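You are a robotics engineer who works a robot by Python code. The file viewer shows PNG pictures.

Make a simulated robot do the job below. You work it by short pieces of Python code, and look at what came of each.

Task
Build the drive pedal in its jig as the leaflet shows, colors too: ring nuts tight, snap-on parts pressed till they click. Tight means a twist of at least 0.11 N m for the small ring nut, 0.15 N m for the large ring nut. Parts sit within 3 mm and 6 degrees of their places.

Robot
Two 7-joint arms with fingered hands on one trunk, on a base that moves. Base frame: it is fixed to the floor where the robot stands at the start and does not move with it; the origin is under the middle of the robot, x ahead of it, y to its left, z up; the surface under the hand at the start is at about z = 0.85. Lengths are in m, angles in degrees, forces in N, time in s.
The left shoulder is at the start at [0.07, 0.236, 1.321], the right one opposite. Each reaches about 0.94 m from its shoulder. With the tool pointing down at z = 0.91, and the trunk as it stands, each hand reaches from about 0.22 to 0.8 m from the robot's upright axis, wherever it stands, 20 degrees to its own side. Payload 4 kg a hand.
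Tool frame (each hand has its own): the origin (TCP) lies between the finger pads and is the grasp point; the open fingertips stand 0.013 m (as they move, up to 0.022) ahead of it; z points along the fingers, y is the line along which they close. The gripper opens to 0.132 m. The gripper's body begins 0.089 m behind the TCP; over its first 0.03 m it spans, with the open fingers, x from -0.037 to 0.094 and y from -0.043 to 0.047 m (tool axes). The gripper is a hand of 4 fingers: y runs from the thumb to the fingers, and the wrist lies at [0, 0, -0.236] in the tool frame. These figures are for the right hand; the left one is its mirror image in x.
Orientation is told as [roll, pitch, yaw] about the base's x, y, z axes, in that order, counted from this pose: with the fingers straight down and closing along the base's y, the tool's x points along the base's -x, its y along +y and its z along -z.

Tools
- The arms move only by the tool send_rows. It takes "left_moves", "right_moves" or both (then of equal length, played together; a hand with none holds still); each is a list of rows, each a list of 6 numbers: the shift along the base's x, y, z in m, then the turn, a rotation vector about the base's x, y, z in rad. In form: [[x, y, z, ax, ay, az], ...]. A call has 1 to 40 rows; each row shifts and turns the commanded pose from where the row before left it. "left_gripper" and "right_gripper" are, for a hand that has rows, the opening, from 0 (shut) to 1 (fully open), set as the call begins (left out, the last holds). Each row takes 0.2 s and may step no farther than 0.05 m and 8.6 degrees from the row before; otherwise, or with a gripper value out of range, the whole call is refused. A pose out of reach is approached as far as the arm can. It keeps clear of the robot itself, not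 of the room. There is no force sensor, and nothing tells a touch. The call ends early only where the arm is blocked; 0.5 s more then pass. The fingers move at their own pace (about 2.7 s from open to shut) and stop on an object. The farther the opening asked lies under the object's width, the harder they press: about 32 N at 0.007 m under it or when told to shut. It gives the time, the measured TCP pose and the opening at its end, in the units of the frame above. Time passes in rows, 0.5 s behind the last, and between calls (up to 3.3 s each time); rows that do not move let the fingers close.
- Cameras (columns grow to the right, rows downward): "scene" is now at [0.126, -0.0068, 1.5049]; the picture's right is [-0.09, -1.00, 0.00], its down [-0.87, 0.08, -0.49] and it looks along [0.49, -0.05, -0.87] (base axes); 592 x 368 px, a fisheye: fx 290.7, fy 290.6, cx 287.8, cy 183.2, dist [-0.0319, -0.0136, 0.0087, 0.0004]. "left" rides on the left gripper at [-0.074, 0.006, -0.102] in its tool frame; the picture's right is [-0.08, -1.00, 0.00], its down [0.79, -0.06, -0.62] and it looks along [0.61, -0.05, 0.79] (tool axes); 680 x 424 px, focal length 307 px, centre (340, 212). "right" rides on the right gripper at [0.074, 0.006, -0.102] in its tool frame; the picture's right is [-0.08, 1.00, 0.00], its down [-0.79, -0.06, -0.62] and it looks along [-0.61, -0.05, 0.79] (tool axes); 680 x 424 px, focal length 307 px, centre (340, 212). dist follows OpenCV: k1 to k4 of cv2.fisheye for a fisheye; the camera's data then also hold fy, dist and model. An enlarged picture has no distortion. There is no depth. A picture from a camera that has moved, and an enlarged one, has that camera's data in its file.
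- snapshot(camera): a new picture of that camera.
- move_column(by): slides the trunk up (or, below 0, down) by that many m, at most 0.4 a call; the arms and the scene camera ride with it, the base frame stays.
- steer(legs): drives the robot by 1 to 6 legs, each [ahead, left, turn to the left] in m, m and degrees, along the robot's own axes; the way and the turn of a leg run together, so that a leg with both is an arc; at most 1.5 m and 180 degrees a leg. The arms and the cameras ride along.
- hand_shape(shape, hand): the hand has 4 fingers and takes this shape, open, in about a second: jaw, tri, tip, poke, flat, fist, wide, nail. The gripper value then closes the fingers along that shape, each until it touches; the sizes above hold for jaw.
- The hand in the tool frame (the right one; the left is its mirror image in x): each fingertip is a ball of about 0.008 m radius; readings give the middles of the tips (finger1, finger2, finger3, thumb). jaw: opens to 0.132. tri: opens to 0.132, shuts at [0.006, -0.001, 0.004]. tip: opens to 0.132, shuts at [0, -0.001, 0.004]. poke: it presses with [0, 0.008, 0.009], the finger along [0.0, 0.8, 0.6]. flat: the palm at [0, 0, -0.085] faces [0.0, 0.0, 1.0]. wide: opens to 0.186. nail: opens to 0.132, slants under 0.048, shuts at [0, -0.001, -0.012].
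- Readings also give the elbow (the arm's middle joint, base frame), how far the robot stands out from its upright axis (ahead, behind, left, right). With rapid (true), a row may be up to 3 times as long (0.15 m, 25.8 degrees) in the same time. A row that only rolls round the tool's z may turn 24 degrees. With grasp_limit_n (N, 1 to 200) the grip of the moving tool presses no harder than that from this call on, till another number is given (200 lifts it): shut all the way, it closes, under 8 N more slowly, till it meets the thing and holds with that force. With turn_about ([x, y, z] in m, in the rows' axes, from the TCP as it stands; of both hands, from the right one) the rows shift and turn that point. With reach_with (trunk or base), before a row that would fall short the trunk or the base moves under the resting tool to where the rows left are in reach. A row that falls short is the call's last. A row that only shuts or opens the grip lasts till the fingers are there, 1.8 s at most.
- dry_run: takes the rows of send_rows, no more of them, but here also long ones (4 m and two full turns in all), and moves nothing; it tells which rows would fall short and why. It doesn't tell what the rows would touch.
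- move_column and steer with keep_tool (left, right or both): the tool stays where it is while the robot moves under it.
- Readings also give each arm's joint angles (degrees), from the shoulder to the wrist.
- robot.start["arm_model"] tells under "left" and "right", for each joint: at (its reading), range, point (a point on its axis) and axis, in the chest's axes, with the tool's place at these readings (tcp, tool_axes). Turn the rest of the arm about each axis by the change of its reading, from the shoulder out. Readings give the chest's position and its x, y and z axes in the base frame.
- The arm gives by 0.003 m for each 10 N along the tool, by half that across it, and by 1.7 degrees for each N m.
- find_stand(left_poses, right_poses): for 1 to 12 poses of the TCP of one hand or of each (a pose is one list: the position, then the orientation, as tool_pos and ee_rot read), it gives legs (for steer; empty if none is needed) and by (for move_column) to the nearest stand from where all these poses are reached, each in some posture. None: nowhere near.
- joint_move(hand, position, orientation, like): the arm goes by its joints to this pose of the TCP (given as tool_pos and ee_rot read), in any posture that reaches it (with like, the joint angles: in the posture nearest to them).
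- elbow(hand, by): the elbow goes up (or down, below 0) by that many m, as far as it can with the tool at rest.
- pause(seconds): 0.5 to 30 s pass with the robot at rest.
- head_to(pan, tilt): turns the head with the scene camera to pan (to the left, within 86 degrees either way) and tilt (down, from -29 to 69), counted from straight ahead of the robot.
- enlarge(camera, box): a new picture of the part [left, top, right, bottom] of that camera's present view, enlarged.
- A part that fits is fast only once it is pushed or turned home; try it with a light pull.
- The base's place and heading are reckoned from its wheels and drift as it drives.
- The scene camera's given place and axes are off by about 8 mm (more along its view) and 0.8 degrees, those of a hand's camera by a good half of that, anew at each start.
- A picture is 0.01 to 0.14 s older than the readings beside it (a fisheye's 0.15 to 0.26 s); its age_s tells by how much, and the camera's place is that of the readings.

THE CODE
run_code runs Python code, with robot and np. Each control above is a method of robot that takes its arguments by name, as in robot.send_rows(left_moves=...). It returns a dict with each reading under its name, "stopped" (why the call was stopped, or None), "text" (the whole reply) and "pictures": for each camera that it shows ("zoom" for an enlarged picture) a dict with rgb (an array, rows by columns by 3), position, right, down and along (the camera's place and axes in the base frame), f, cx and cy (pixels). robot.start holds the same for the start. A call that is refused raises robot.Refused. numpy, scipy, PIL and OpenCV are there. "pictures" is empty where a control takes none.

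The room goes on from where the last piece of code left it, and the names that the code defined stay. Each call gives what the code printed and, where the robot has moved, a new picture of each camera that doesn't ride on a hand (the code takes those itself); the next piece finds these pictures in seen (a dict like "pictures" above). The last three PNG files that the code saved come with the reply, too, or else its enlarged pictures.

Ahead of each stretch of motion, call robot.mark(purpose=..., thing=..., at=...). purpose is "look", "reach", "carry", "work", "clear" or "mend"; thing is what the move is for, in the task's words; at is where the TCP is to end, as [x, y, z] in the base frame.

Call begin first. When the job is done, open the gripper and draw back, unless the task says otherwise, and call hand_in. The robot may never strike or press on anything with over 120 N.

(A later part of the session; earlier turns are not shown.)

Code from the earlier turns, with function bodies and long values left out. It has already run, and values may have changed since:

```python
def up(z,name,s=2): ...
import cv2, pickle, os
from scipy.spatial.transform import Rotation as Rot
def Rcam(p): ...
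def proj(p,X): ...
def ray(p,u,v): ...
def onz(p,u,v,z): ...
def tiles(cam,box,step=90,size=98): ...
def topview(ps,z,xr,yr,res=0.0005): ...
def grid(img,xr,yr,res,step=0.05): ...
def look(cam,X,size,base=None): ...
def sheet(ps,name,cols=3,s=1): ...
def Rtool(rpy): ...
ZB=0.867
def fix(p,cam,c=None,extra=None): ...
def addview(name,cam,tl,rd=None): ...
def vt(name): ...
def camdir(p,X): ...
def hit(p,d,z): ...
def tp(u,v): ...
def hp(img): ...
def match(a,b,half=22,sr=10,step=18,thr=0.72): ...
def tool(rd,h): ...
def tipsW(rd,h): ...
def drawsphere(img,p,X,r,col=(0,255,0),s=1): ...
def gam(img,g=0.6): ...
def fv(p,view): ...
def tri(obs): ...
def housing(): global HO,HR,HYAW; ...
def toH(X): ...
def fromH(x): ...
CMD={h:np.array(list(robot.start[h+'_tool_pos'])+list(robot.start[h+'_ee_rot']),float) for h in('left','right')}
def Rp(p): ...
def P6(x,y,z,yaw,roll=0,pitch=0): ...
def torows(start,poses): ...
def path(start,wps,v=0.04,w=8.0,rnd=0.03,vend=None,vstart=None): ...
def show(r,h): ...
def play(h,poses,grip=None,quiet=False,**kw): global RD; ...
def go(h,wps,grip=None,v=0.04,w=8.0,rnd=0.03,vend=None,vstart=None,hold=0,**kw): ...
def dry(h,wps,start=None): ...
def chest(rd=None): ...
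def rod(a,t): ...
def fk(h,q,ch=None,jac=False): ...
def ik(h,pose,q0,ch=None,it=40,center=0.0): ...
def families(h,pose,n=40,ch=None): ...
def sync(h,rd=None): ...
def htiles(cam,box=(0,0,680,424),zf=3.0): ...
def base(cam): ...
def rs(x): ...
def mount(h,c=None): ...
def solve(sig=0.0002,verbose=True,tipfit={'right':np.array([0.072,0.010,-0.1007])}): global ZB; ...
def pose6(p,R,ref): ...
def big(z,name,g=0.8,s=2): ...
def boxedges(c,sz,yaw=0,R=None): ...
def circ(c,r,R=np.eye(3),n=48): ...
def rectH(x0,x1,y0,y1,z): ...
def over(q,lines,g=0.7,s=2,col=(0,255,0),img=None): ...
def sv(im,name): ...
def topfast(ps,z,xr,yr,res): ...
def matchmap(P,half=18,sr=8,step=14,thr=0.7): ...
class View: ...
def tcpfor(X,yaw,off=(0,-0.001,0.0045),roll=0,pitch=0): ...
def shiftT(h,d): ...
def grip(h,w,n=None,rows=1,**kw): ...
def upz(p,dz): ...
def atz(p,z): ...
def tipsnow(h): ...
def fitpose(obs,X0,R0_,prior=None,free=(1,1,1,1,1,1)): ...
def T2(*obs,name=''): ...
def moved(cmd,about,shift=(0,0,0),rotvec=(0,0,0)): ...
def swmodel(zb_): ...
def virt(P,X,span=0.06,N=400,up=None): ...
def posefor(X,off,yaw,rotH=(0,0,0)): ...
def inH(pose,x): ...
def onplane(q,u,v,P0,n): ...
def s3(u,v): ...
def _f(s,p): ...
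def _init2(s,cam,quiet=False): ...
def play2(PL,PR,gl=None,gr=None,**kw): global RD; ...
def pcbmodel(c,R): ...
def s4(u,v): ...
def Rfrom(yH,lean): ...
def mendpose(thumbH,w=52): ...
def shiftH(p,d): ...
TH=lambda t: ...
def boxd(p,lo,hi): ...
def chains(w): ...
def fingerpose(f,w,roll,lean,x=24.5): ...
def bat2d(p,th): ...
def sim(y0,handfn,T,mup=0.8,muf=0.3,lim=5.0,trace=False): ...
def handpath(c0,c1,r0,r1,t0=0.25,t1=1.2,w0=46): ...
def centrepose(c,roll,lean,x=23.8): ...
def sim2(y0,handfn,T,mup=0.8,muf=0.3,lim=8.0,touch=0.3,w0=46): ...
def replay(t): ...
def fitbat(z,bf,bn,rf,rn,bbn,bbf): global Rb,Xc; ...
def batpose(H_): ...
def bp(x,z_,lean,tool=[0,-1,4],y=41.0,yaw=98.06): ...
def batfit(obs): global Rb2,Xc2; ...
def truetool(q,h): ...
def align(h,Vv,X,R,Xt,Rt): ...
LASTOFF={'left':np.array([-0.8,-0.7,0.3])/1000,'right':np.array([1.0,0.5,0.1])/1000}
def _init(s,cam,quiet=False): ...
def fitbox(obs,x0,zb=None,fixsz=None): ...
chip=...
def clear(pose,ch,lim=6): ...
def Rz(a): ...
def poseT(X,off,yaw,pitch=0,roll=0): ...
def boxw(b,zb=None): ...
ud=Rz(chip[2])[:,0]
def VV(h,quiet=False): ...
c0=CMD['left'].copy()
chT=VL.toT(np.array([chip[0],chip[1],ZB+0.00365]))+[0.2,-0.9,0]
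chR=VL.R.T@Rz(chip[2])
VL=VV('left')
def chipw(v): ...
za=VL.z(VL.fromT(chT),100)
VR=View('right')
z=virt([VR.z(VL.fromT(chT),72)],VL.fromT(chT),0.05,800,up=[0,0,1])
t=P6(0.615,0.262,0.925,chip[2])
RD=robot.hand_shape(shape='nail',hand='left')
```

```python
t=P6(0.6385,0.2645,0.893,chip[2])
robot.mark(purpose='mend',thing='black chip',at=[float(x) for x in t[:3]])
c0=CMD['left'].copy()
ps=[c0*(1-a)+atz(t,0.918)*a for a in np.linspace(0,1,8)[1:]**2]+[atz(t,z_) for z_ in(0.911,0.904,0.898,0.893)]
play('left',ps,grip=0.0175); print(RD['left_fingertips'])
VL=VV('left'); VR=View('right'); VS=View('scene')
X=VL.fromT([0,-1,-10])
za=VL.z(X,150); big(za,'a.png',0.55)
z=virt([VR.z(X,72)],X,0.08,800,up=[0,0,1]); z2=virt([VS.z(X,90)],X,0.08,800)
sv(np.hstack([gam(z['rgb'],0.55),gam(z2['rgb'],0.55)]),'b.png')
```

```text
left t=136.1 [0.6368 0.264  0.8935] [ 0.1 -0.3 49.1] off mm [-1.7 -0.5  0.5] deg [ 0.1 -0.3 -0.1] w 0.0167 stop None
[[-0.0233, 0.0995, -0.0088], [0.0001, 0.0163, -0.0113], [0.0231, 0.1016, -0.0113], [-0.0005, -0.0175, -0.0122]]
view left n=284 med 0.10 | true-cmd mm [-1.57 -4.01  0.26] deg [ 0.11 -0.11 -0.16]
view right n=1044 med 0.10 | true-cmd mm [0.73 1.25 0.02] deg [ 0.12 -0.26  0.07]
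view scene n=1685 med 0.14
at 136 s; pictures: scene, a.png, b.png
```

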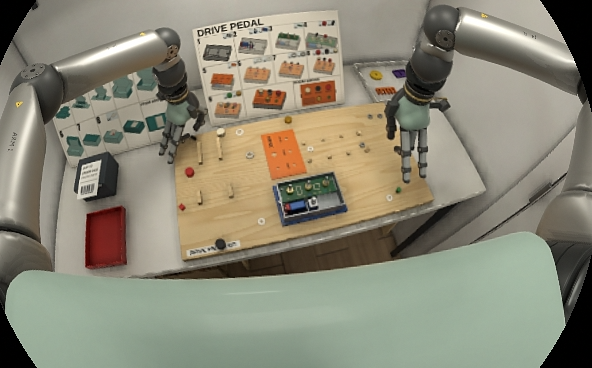

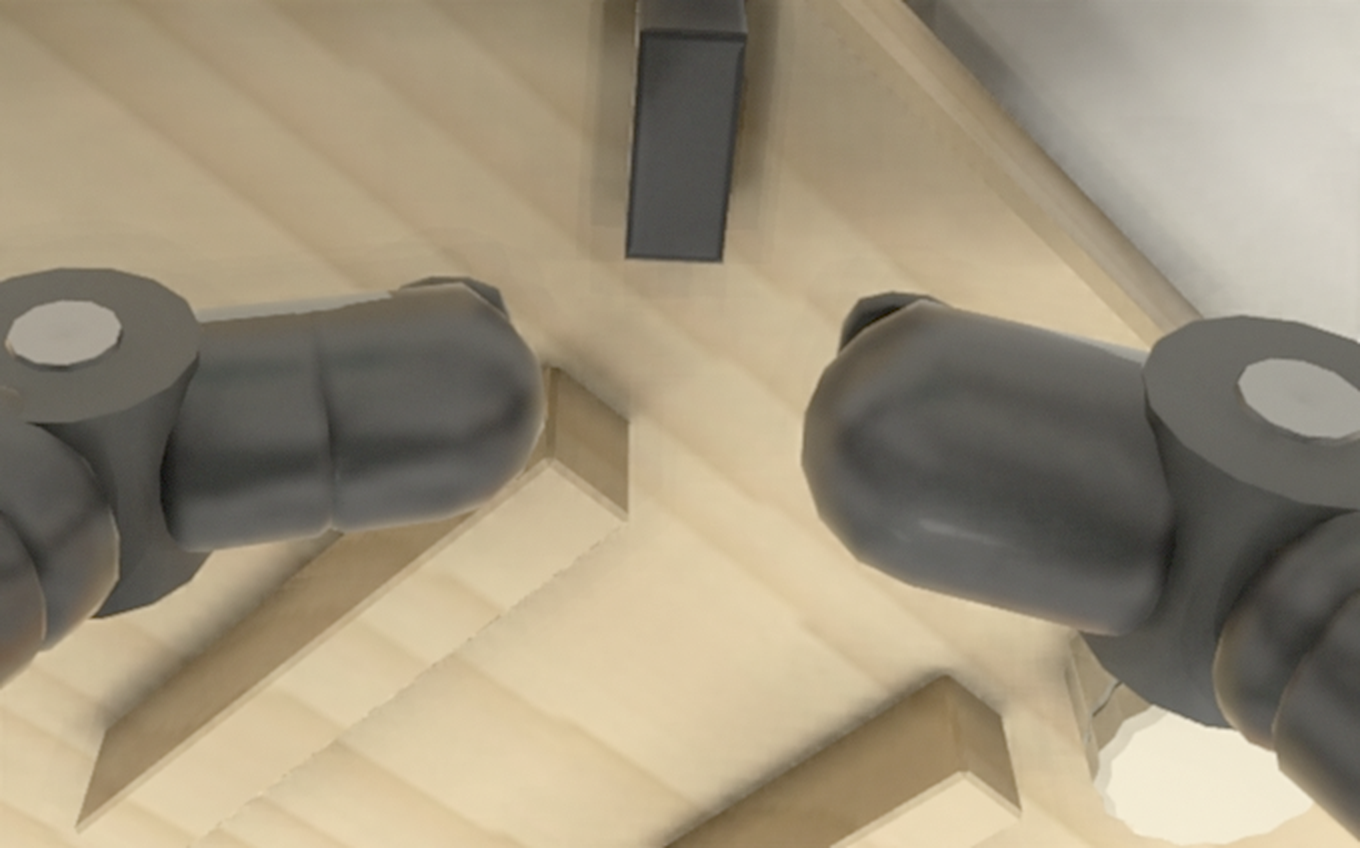

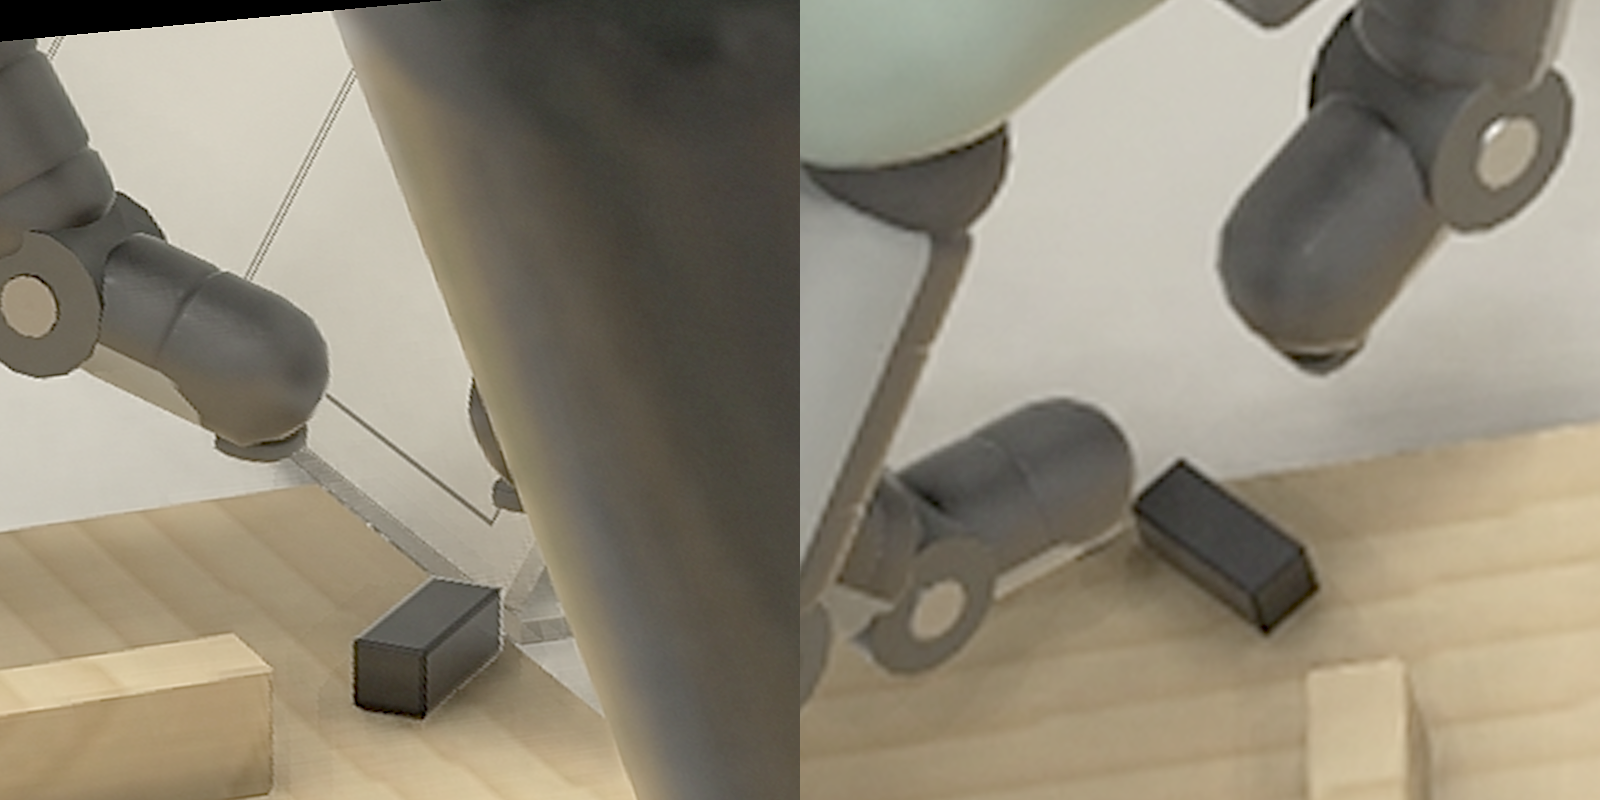

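```python
xa=VL.R[:,0]
for nm,uv,x in(('f cap',(64,334),-9.5),('t cap',(1305,398),-11),('f nail a',(503,300),0),('f nail b',(503,300),-3),('f nail c',(440,278),-5),('t nail a',(843,335),0),('t nail b',(843,335),-3),('t nail c',(895,293),-6)):
    print(nm,VL.toT(onplane(za,*uv,VL.fromT([x,0,0]),xa)).round(1))
print('f cap tri',VL.toT(tri([(z,30,306),(z2,138,612)])[0]).round(1))
im=cv2.resize(gam(za['rgb'],0.55),None,fx=2,fy=2,interpolation=cv2.INTER_CUBIC)
ft=np.array(RD['left_fingertips'])*1000
zr=virt([VR.z(X,72)],VL.fromT([0,10,-6]),0.04,848,up=[0,0,1]); imr=np.ascontiguousarray(gam(zr['rgb'],0.5))
for k,r in((1,0.008),(3,0.0093)):
    drawsphere(im,za,VL.fromT(ft[k]),r,s=2); drawsphere(imr,zr,VL.fromT(ft[k]),r,s=1)
gl=[np.array([VL.fromT([0,y,-14]),VL.fromT([0,y,2])]) for y in(8,10,12,14,16)]+[np.array([VL.fromT([0,6,z_]),VL.fromT([0,20,z_])]) for z_ in(-4,-2,0)]
imr=over(zr,gl,s=1,img=imr,col=(255,0,255))
sv(im,'a.png'); sv(imr,'b.png')
```

```text
f cap [ -9.5  37.  -16.7]
t cap [-11.  -38.1 -17.6]
f nail a [-0.  11.6  3.4]
f nail b [-3.  11.5 -1. ]
f nail c [-5.  15.8 -1.7]
t nail a [ -0.  -13.2   1.6]
t nail b [ -3.  -12.3  -2.6]
t nail c [ -6.  -15.6  -1.5]
f cap tri [  6.2  36.9 -16.8]
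at 136 s; pictures: a.png, b.png
```

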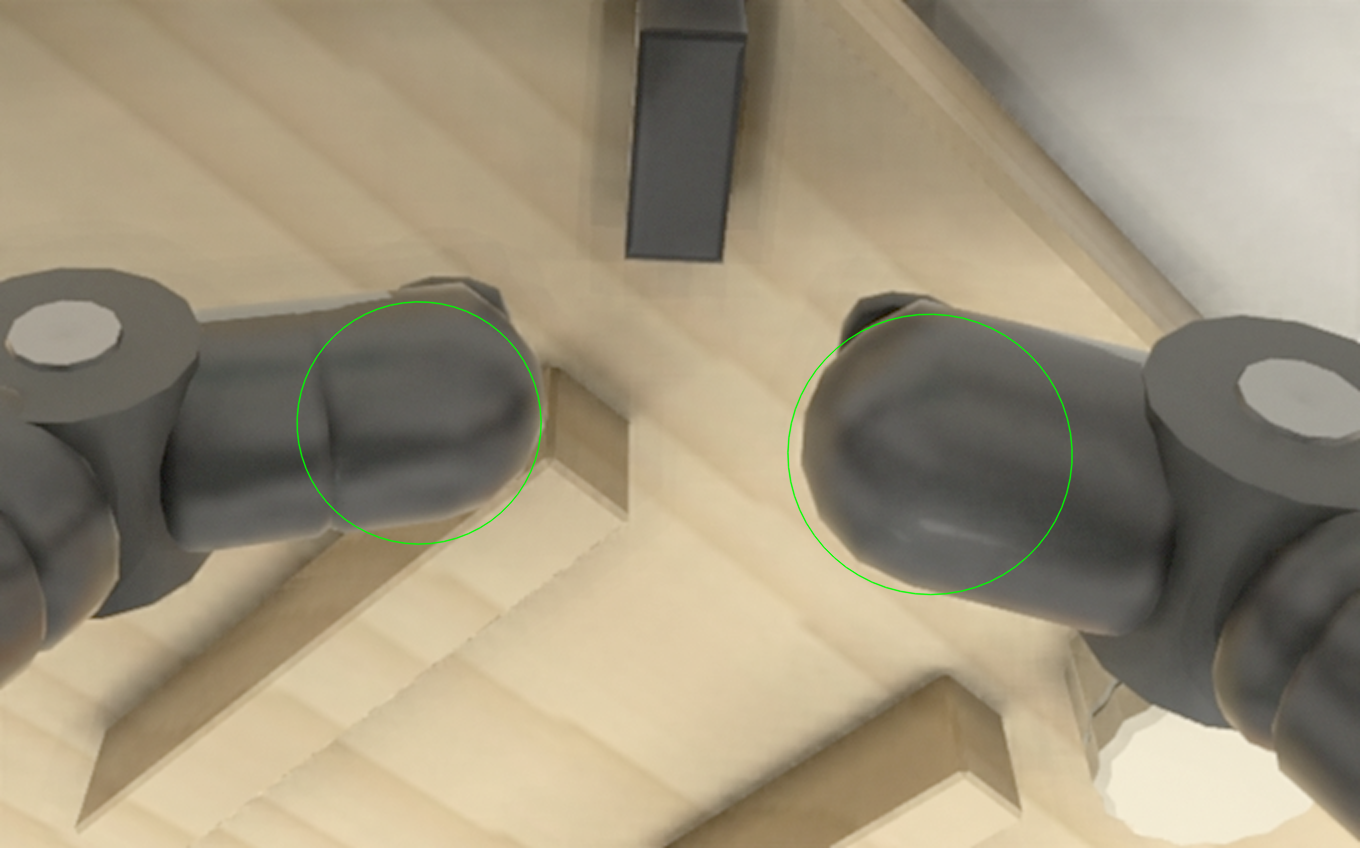

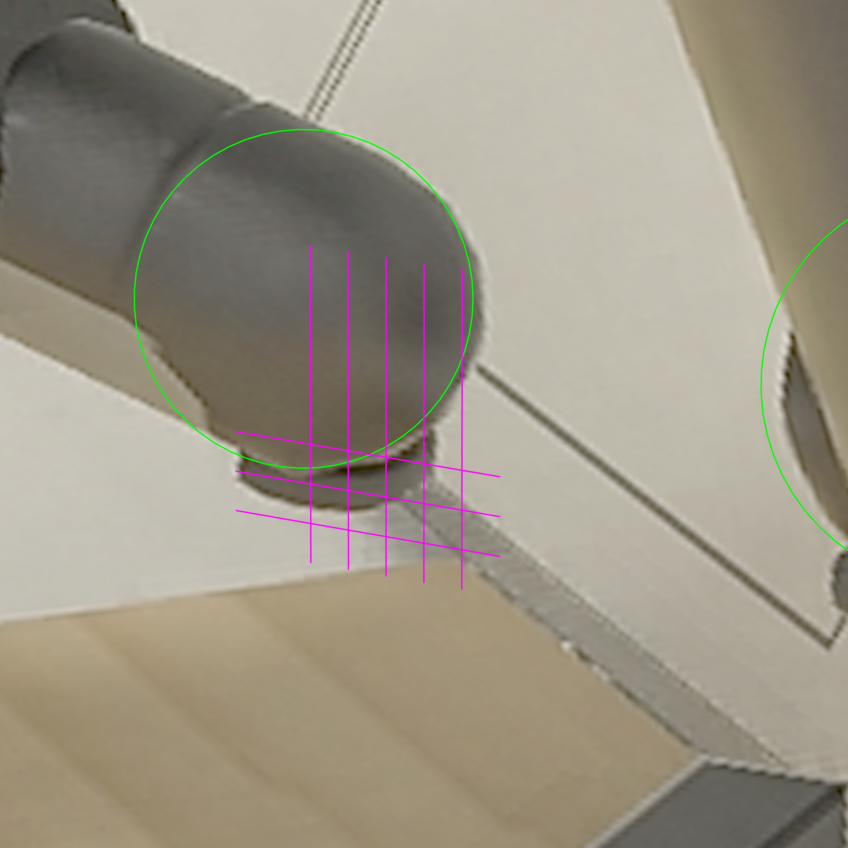

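```python
zz=VL.z(np.array([chip[0],chip[1],ZB+0.005]),90); sv(over(zz,boxw(chip),g=0.5),'a.png')
ch2=fitbox([(za,638/2,31/2,(1,1,1)),(za,747/2,35/2,(1,-1,1)),(za,724/2,262/2,(-1,-1,1)),(za,625/2,259/2,(-1,1,1))],chip[:3],fixsz=(19.7,7.7,7.3))
chip[:3]=ch2; ud=Rz(chip[2])[:,0]
sv(over(zz,boxw(chip),g=0.5),'a.png')
```

```text
[ 0.6419  0.2644 50.5712] res [ 0.13  0.02 -0.17  0.09 -0.11 -0.02  0.15 -0.11]
at 136 s; pictures: a.png
```

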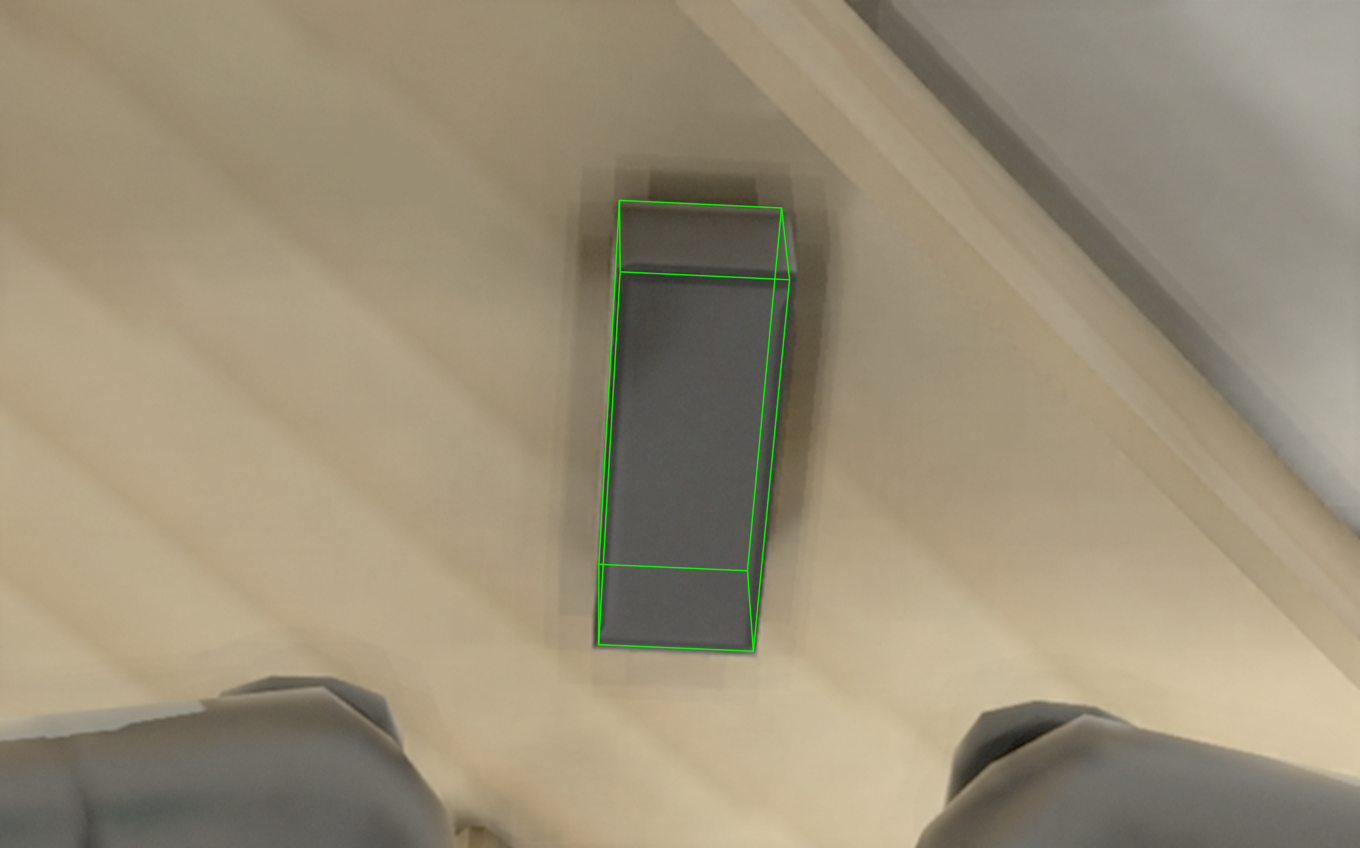

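```python
Xg=np.array([chip[0],chip[1],ZB])-ud*0.0073
pick=poseT(Xg,[0,-0.6,-2.8],chip[2]); pick[:3]-=VL.off[:3]
robot.mark(purpose='reach',thing='black chip',at=[float(x) for x in pick[:3]])
play('left',[upz(pick,0.018),upz(pick,0.009),upz(pick,0.003),pick],grip=0.013); print(RD['left_fingertips'])
VL=VV('left'); print(VL.toT(Xg))
za=VL.z(np.array([chip[0],chip[1],ZB+0.005]),100); sv(over(za,boxw(chip),g=0.5),'a.png')
VR=View('right'); z=virt([VR.z(Xg,72)],Xg+[0,0,0.006],0.06,800,up=[0,0,1]); sv(over(z,boxw(chip),s=1,g=0.55),'b.png')
```

```text
left t=137.3 [0.6361 0.2647 0.8673] [ 0.2 -0.3 50.6] off mm [-2.3  1.6  0.2] deg [ 0.2 -0.3  0. ] w 0.0129 stop None
[[-0.0229, 0.1013, -0.0101], [-0.0008, 0.0134, -0.0105], [0.0231, 0.1032, -0.0122], [-0.0003, -0.0157, -0.0115]]
view left n=171 med 0.11 | true-cmd mm [-1.32 -3.24  0.38] deg [ 0.14 -0.13 -0.04]
[ 0.7472 -0.8907 -2.681 ]
view right n=1019 med 0.10 | true-cmd mm [0.68 1.28 0.05] deg [ 0.11 -0.26  0.08]
at 137 s; pictures: scene, a.png, b.png
```

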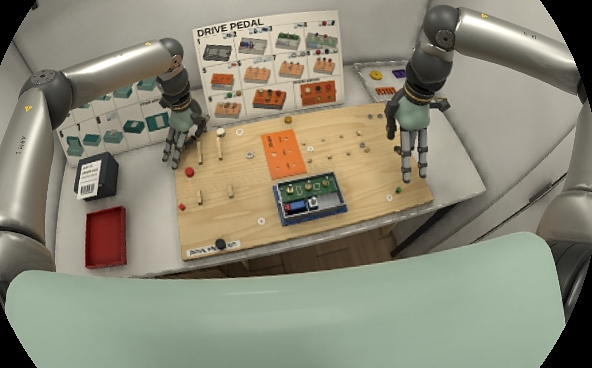

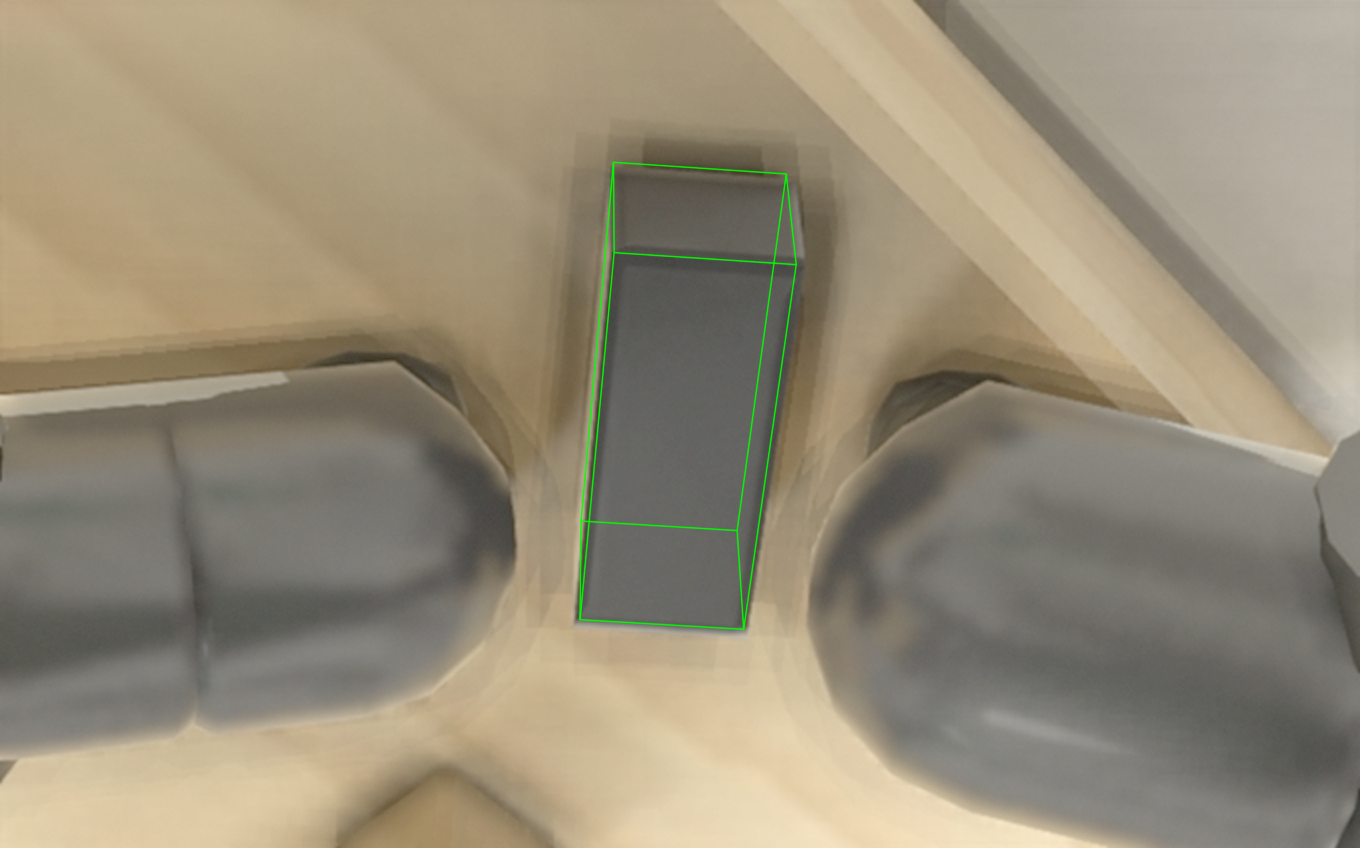

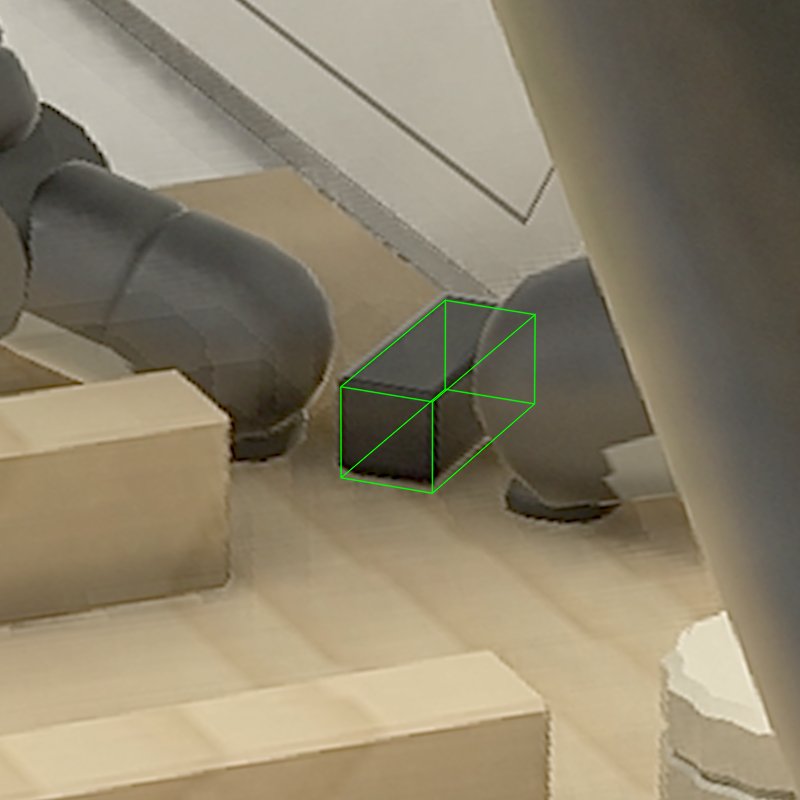

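```python
t=shiftT('left',[0.7,-0.2,1.2])
robot.mark(purpose='reach',thing='black chip',at=[float(x) for x in t[:3]])
play('left',[t],quiet=True)
grip('left',0.0,5); print(RD['left_fingertips'])
VL=VV('left'); za=VL.z(np.array([chip[0],chip[1],ZB+0.005]),100); sv(over(za,boxw(chip),g=0.5),'a.png')
VR=View('right'); z=virt([VR.z(Xg,72)],Xg+[0,0,0.006],0.05,800,up=[0,0,1]); sv(over(z,boxw(chip),s=1,g=0.55),'b.png')
```

```text
left t=138.6 [0.6364 0.2618 0.8669] [ 0.2 -0.3 50.6] off mm [-1.7 -0.6  1. ] deg [ 0.2 -0.3  0. ] w 0.006 stop None
  tips [-0.0002, 0.0107, -0.0109] [0.0, -0.0129, -0.0119]
[[-0.023, 0.0998, -0.0086], [-0.0002, 0.0107, -0.0109], [0.0232, 0.1034, -0.0118], [0.0, -0.0129, -0.0119]]
view left n=156 med 0.11 | true-cmd mm [-1.63 -3.21  1.53] deg [ 0.12 -0.11 -0.02]
view right n=1009 med 0.10 | true-cmd mm [0.45 1.14 0.1 ] deg [ 0.11 -0.26  0.08]
at 139 s; pictures: scene, a.png, b.png
```

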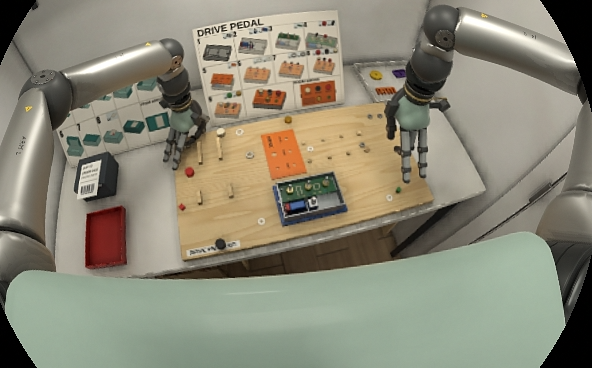

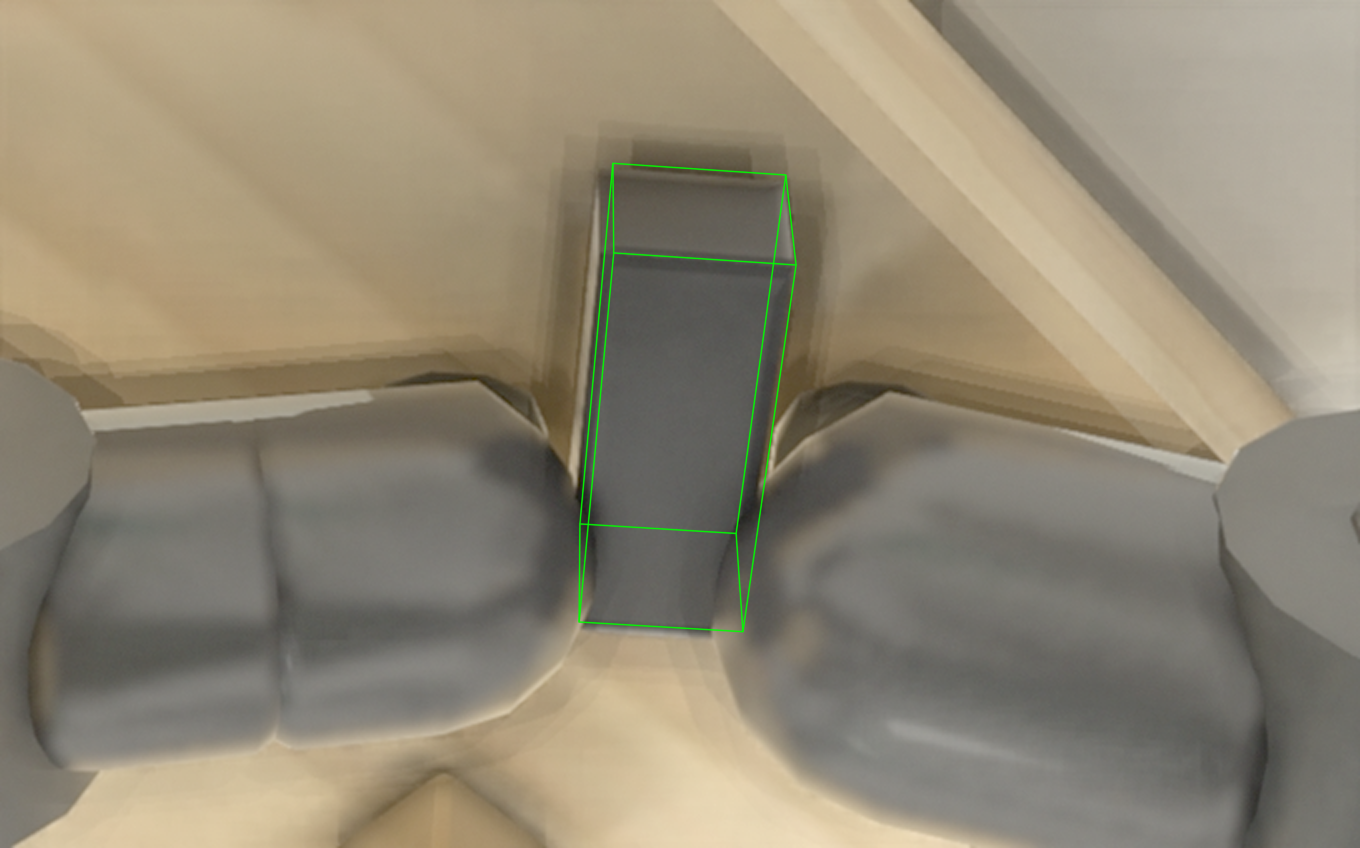

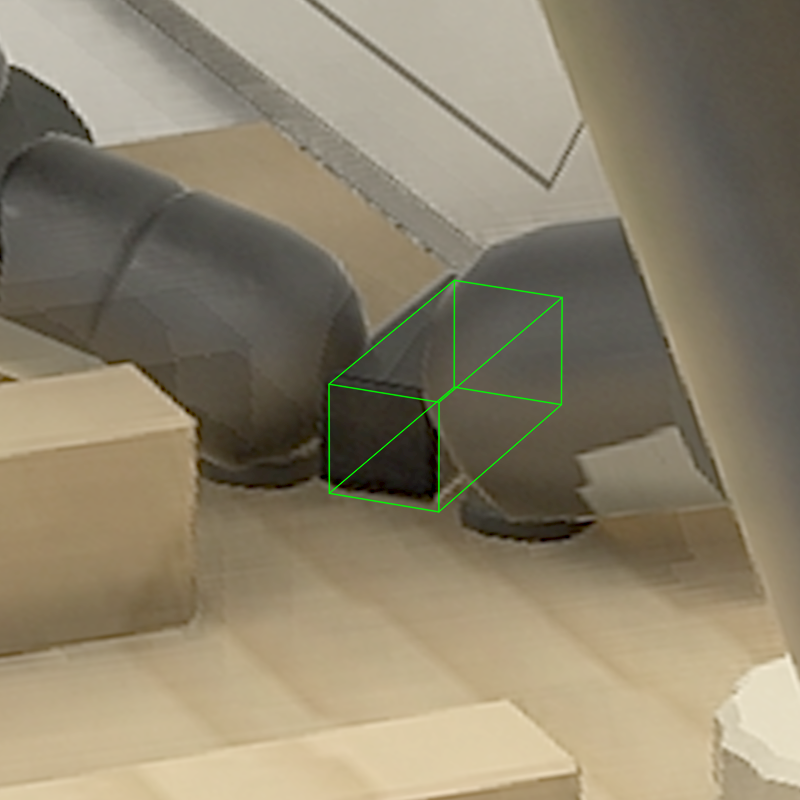

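```python
c0=CMD['left'].copy()
chT=VL.toT(np.array([chip[0],chip[1],ZB+0.00365]))+[0.1,0.4,0]; chR=VL.R.T@Rz(chip[2])
robot.mark(purpose='carry',thing='black chip',at=[float(x) for x in fromH([5,21.9,22])])
play('left',[upz(c0,0.004),upz(c0,0.012),upz(c0,0.02)]); print(RD['left_fingertips'])
VL=VV('left'); 
za=VL.z(VL.fromT(chT),100); sv(over(za,chipw(VL),g=0.5),'a.png')
VR=View('right'); z=virt([VR.z(VL.fromT(chT),72)],VL.fromT(chT),0.05,800,up=[0,0,1]); sv(over(z,chipw(VL),s=1,g=0.6),'b.png')
```

```text
left t=139.7 [0.6355 0.2636 0.8851] [ 0.2 -0.3 50.5] off mm [-2.6  1.2 -0.8] deg [ 0.2 -0.3 -0.1] w 0.0055 stop None
[[-0.023, 0.0889, -0.0018], [0.0004, 0.0081, -0.012], [0.0232, 0.0873, 0.0007], [0.0, -0.0123, -0.0129]]
view left n=218 med 0.11 | true-cmd mm [-1.47 -3.03 -0.56] deg [ 0.11 -0.13 -0.03]
view right n=1022 med 0.10 | true-cmd mm [0.51 1.28 0.17] deg [ 0.11 -0.26  0.08]
at 140 s; pictures: scene, a.png, b.png
```

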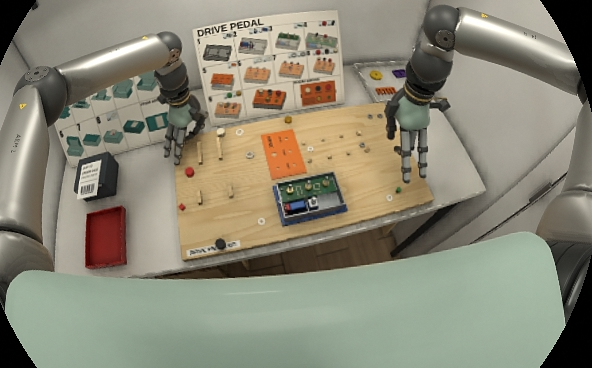

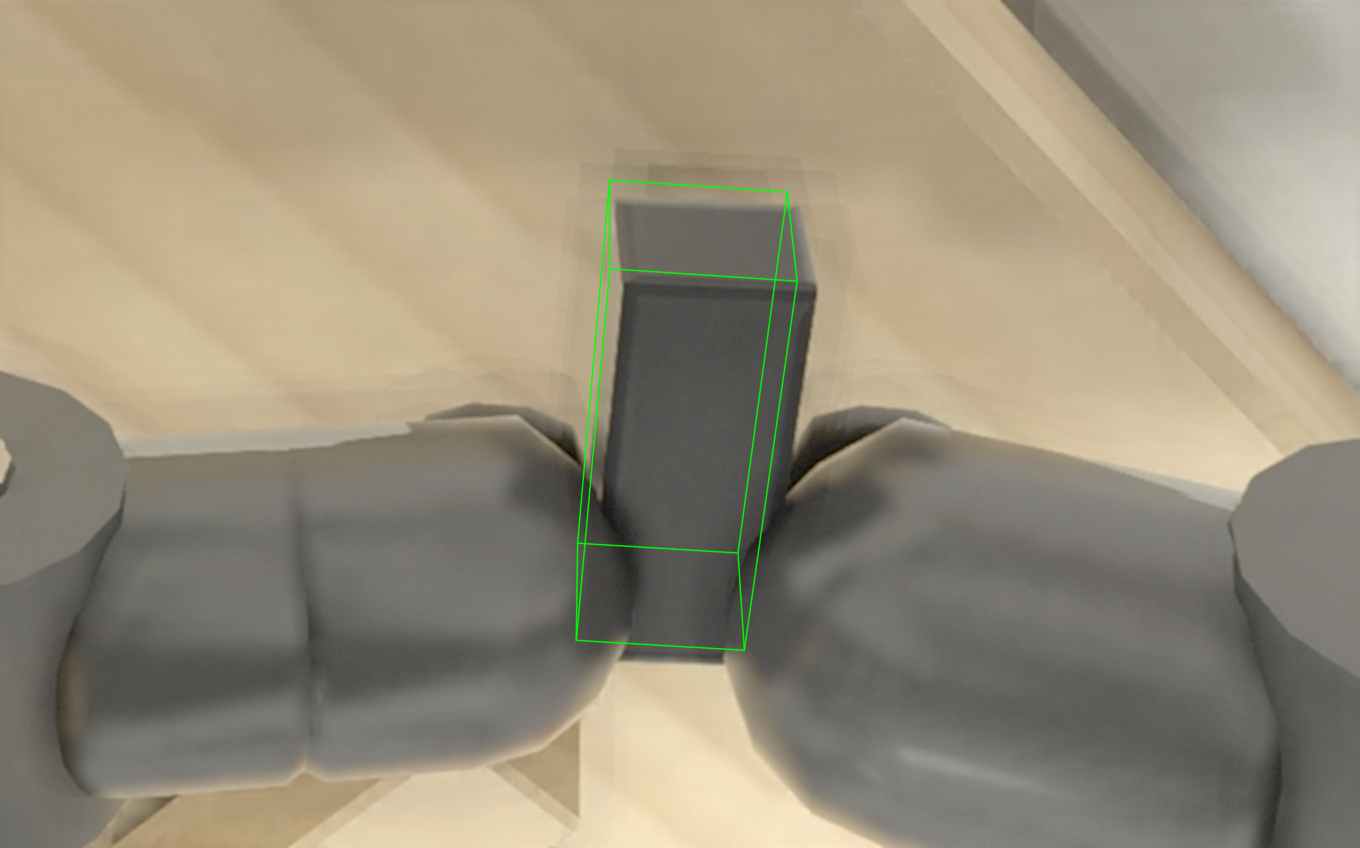

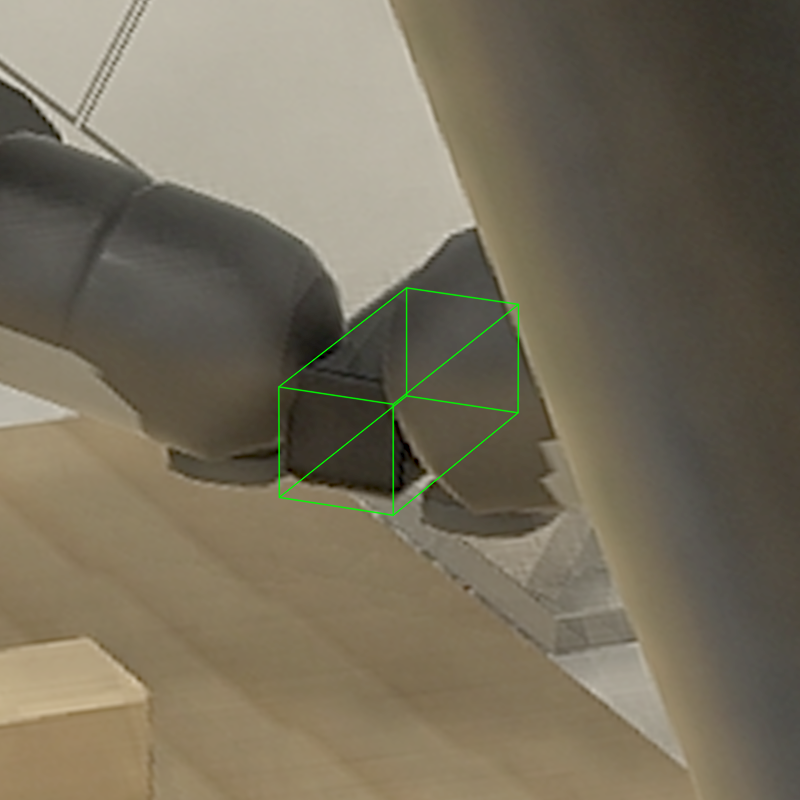

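```python
chT=chT+[0.4,-0.7,-0.8]
LASTOFF['left']=np.array([-0.8,-0.7,0.2])/1000
e=poseT(fromH([10.0,21.9,31+3.65]),chT,HYAW); e[:3]-=LASTOFF['left']
c0=CMD['left'].copy()
robot.mark(purpose='carry',thing='black chip',at=[float(x) for x in e[:3]])
go('left',[atz(c0,0.945),atz(e,0.945),e],v=0.035,rnd=0.015,vstart=0.015,vend=0.006); print(RD['left_fingertips'])
VL=VV('left'); print(toH(VL.fromT(chT)))
sockC=[rectH(9.7,30.1,17.7,26.1,22.1),rectH(8.2,31.6,16.2,27.6,22.1)]
za=VL.z(VL.fromT(chT)+HR@[0.006,0,-0.004],110); sv(over(za,sockC,col=(255,0,255),img=over(za,chipw(VL),g=0.5)),'a.png')
VR=View('right'); z=VR.z(VL.fromT(chT),72); sv(over(z,chipw(VL),g=0.6),'b.png')
```

```text
left t=143.5 [ 0.4221 -0.0126  0.8964] [-0.1 -0.3  8.1] off mm [-2.2 -0.3 -1. ] deg [-0.1 -0.3  0. ] w 0.0034 stop None
[[-0.023, 0.0819, 0.0011], [0.0, 0.0091, -0.0112], [0.0231, 0.0899, -0.0026], [0.0, -0.0123, -0.0129]]
view left n=46 med 0.09 | true-cmd mm [-2.36 -1.45 -0.47] deg [-0.07 -0.13  0.14]
[ 8.3338 21.4053 33.9929]
view right n=754 med 0.11 | true-cmd mm [ 0.75  0.64 -0.11] deg [ 0.11 -0.29  0.08]
at 143 s; pictures: scene, a.png, b.png
```

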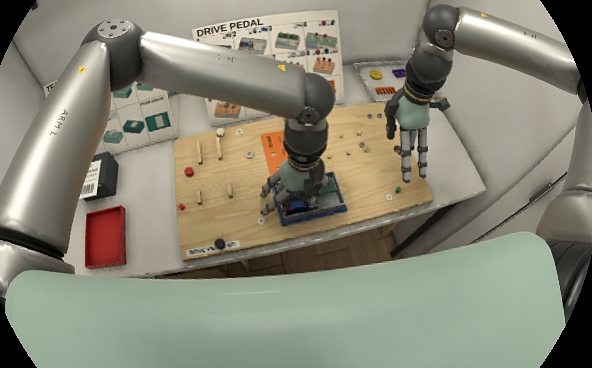

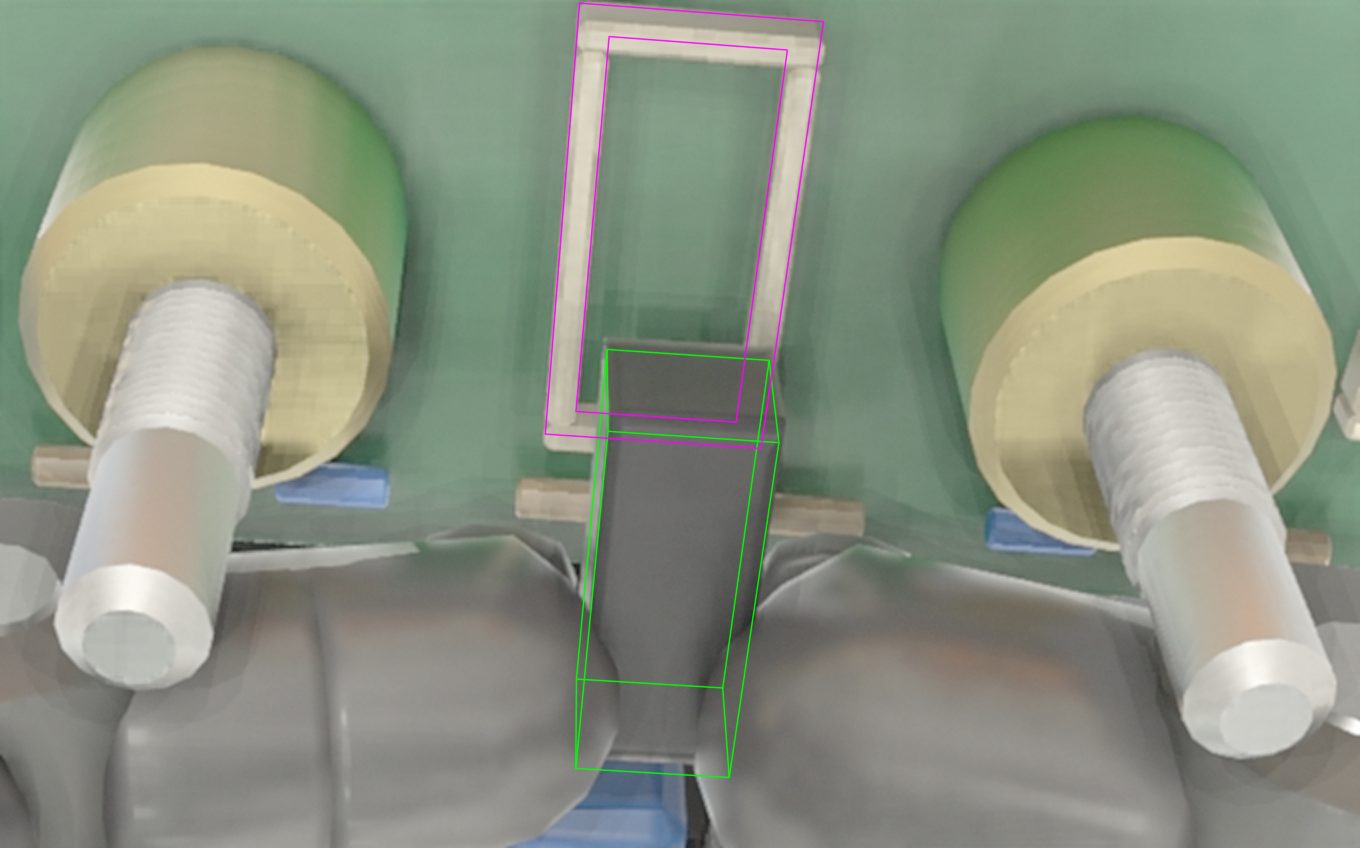

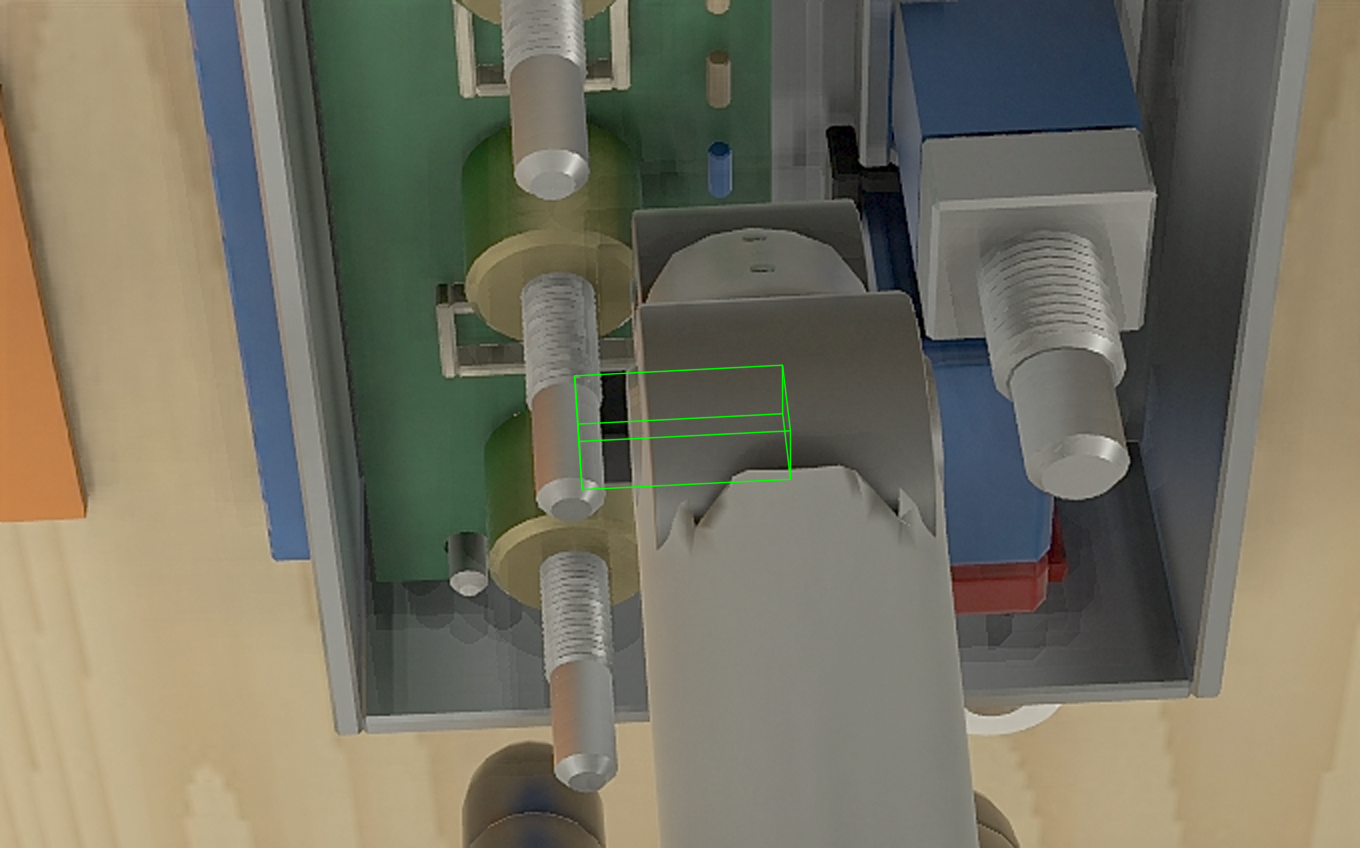

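```python
T2((za,580,21),(z,442,378),name='far +y'); T2((za,826,38),(z,437,304),name='far -y')
for h in(22.1,22.6):
    print(h,[toH(onz(za,u/2,v/2,ZB+h/1000)).round(1)[:2] for u,v in[(580,21),(826,38),(606,53),(788,66),(544,446),(575,424),(575,404),(750,340),(778,340)]])
Xc3,Rc3=fitpose([(za,604,341,(9.85,3.85,-3.65)),(za,775,348,(9.85,-3.85,-3.65)),(za,786,425,(9.85,-3.85,3.65)),(za,608,417,(9.85,3.85,3.65)),(za,650,762,(-9.85,0.2,3.65))],VL.fromT(chT),VL.R@chR,prior=[.001,.001,.001,.1,.1,.05])
print(toH(Xc3),Rot.from_matrix(HR.T@Rc3).as_rotvec(degrees=True),VL.toT(Xc3), toH(VL.fromT([0,-1,-12])))
zz=VL.z(VL.fromT(chT),72); sv(over(zz,boxedges(Xc3,np.array([19.7,7.7,7.3])/1000,R=Rc3),g=0.45),'a.png')
```

```text
far +y H [31.1  27.51 22.7 ] W [ 0.4506 -0.0048  0.8929] err 0.10
far -y H [30.98 16.02 22.45] W [ 0.4521 -0.0162  0.8926] err 0.02
22.1 [array([30.7, 27.5]), array([30.8, 16. ]), array([29.3, 26.2]), array([29.3, 17.6]), array([ 7.5, 27.6]), array([ 8.9, 26.1]), array([10.1, 26.2]), array([14.6, 17.6]), array([14.7, 16.1])]
22.6 [array([30.9, 27.5]), array([31., 16.]), array([29.5, 26.2]), array([29.5, 17.6]), array([ 7.8, 27.6]), array([ 9.2, 26.1]), array([10.4, 26.2]), array([14.9, 17.6]), array([15. , 16.2])]
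fit resid mm [ 0.18 -0.17 -0.22 -0.02 -0.16  0.11  0.14  0.    0.06  0.09]
[ 8.9719 21.3816 33.9817] [0.492  0.7627 0.0771] [-7.5656 -1.2686 -7.1521] [ 1.3947 21.6378 38.8122]
at 143 s; pictures: a.png
```

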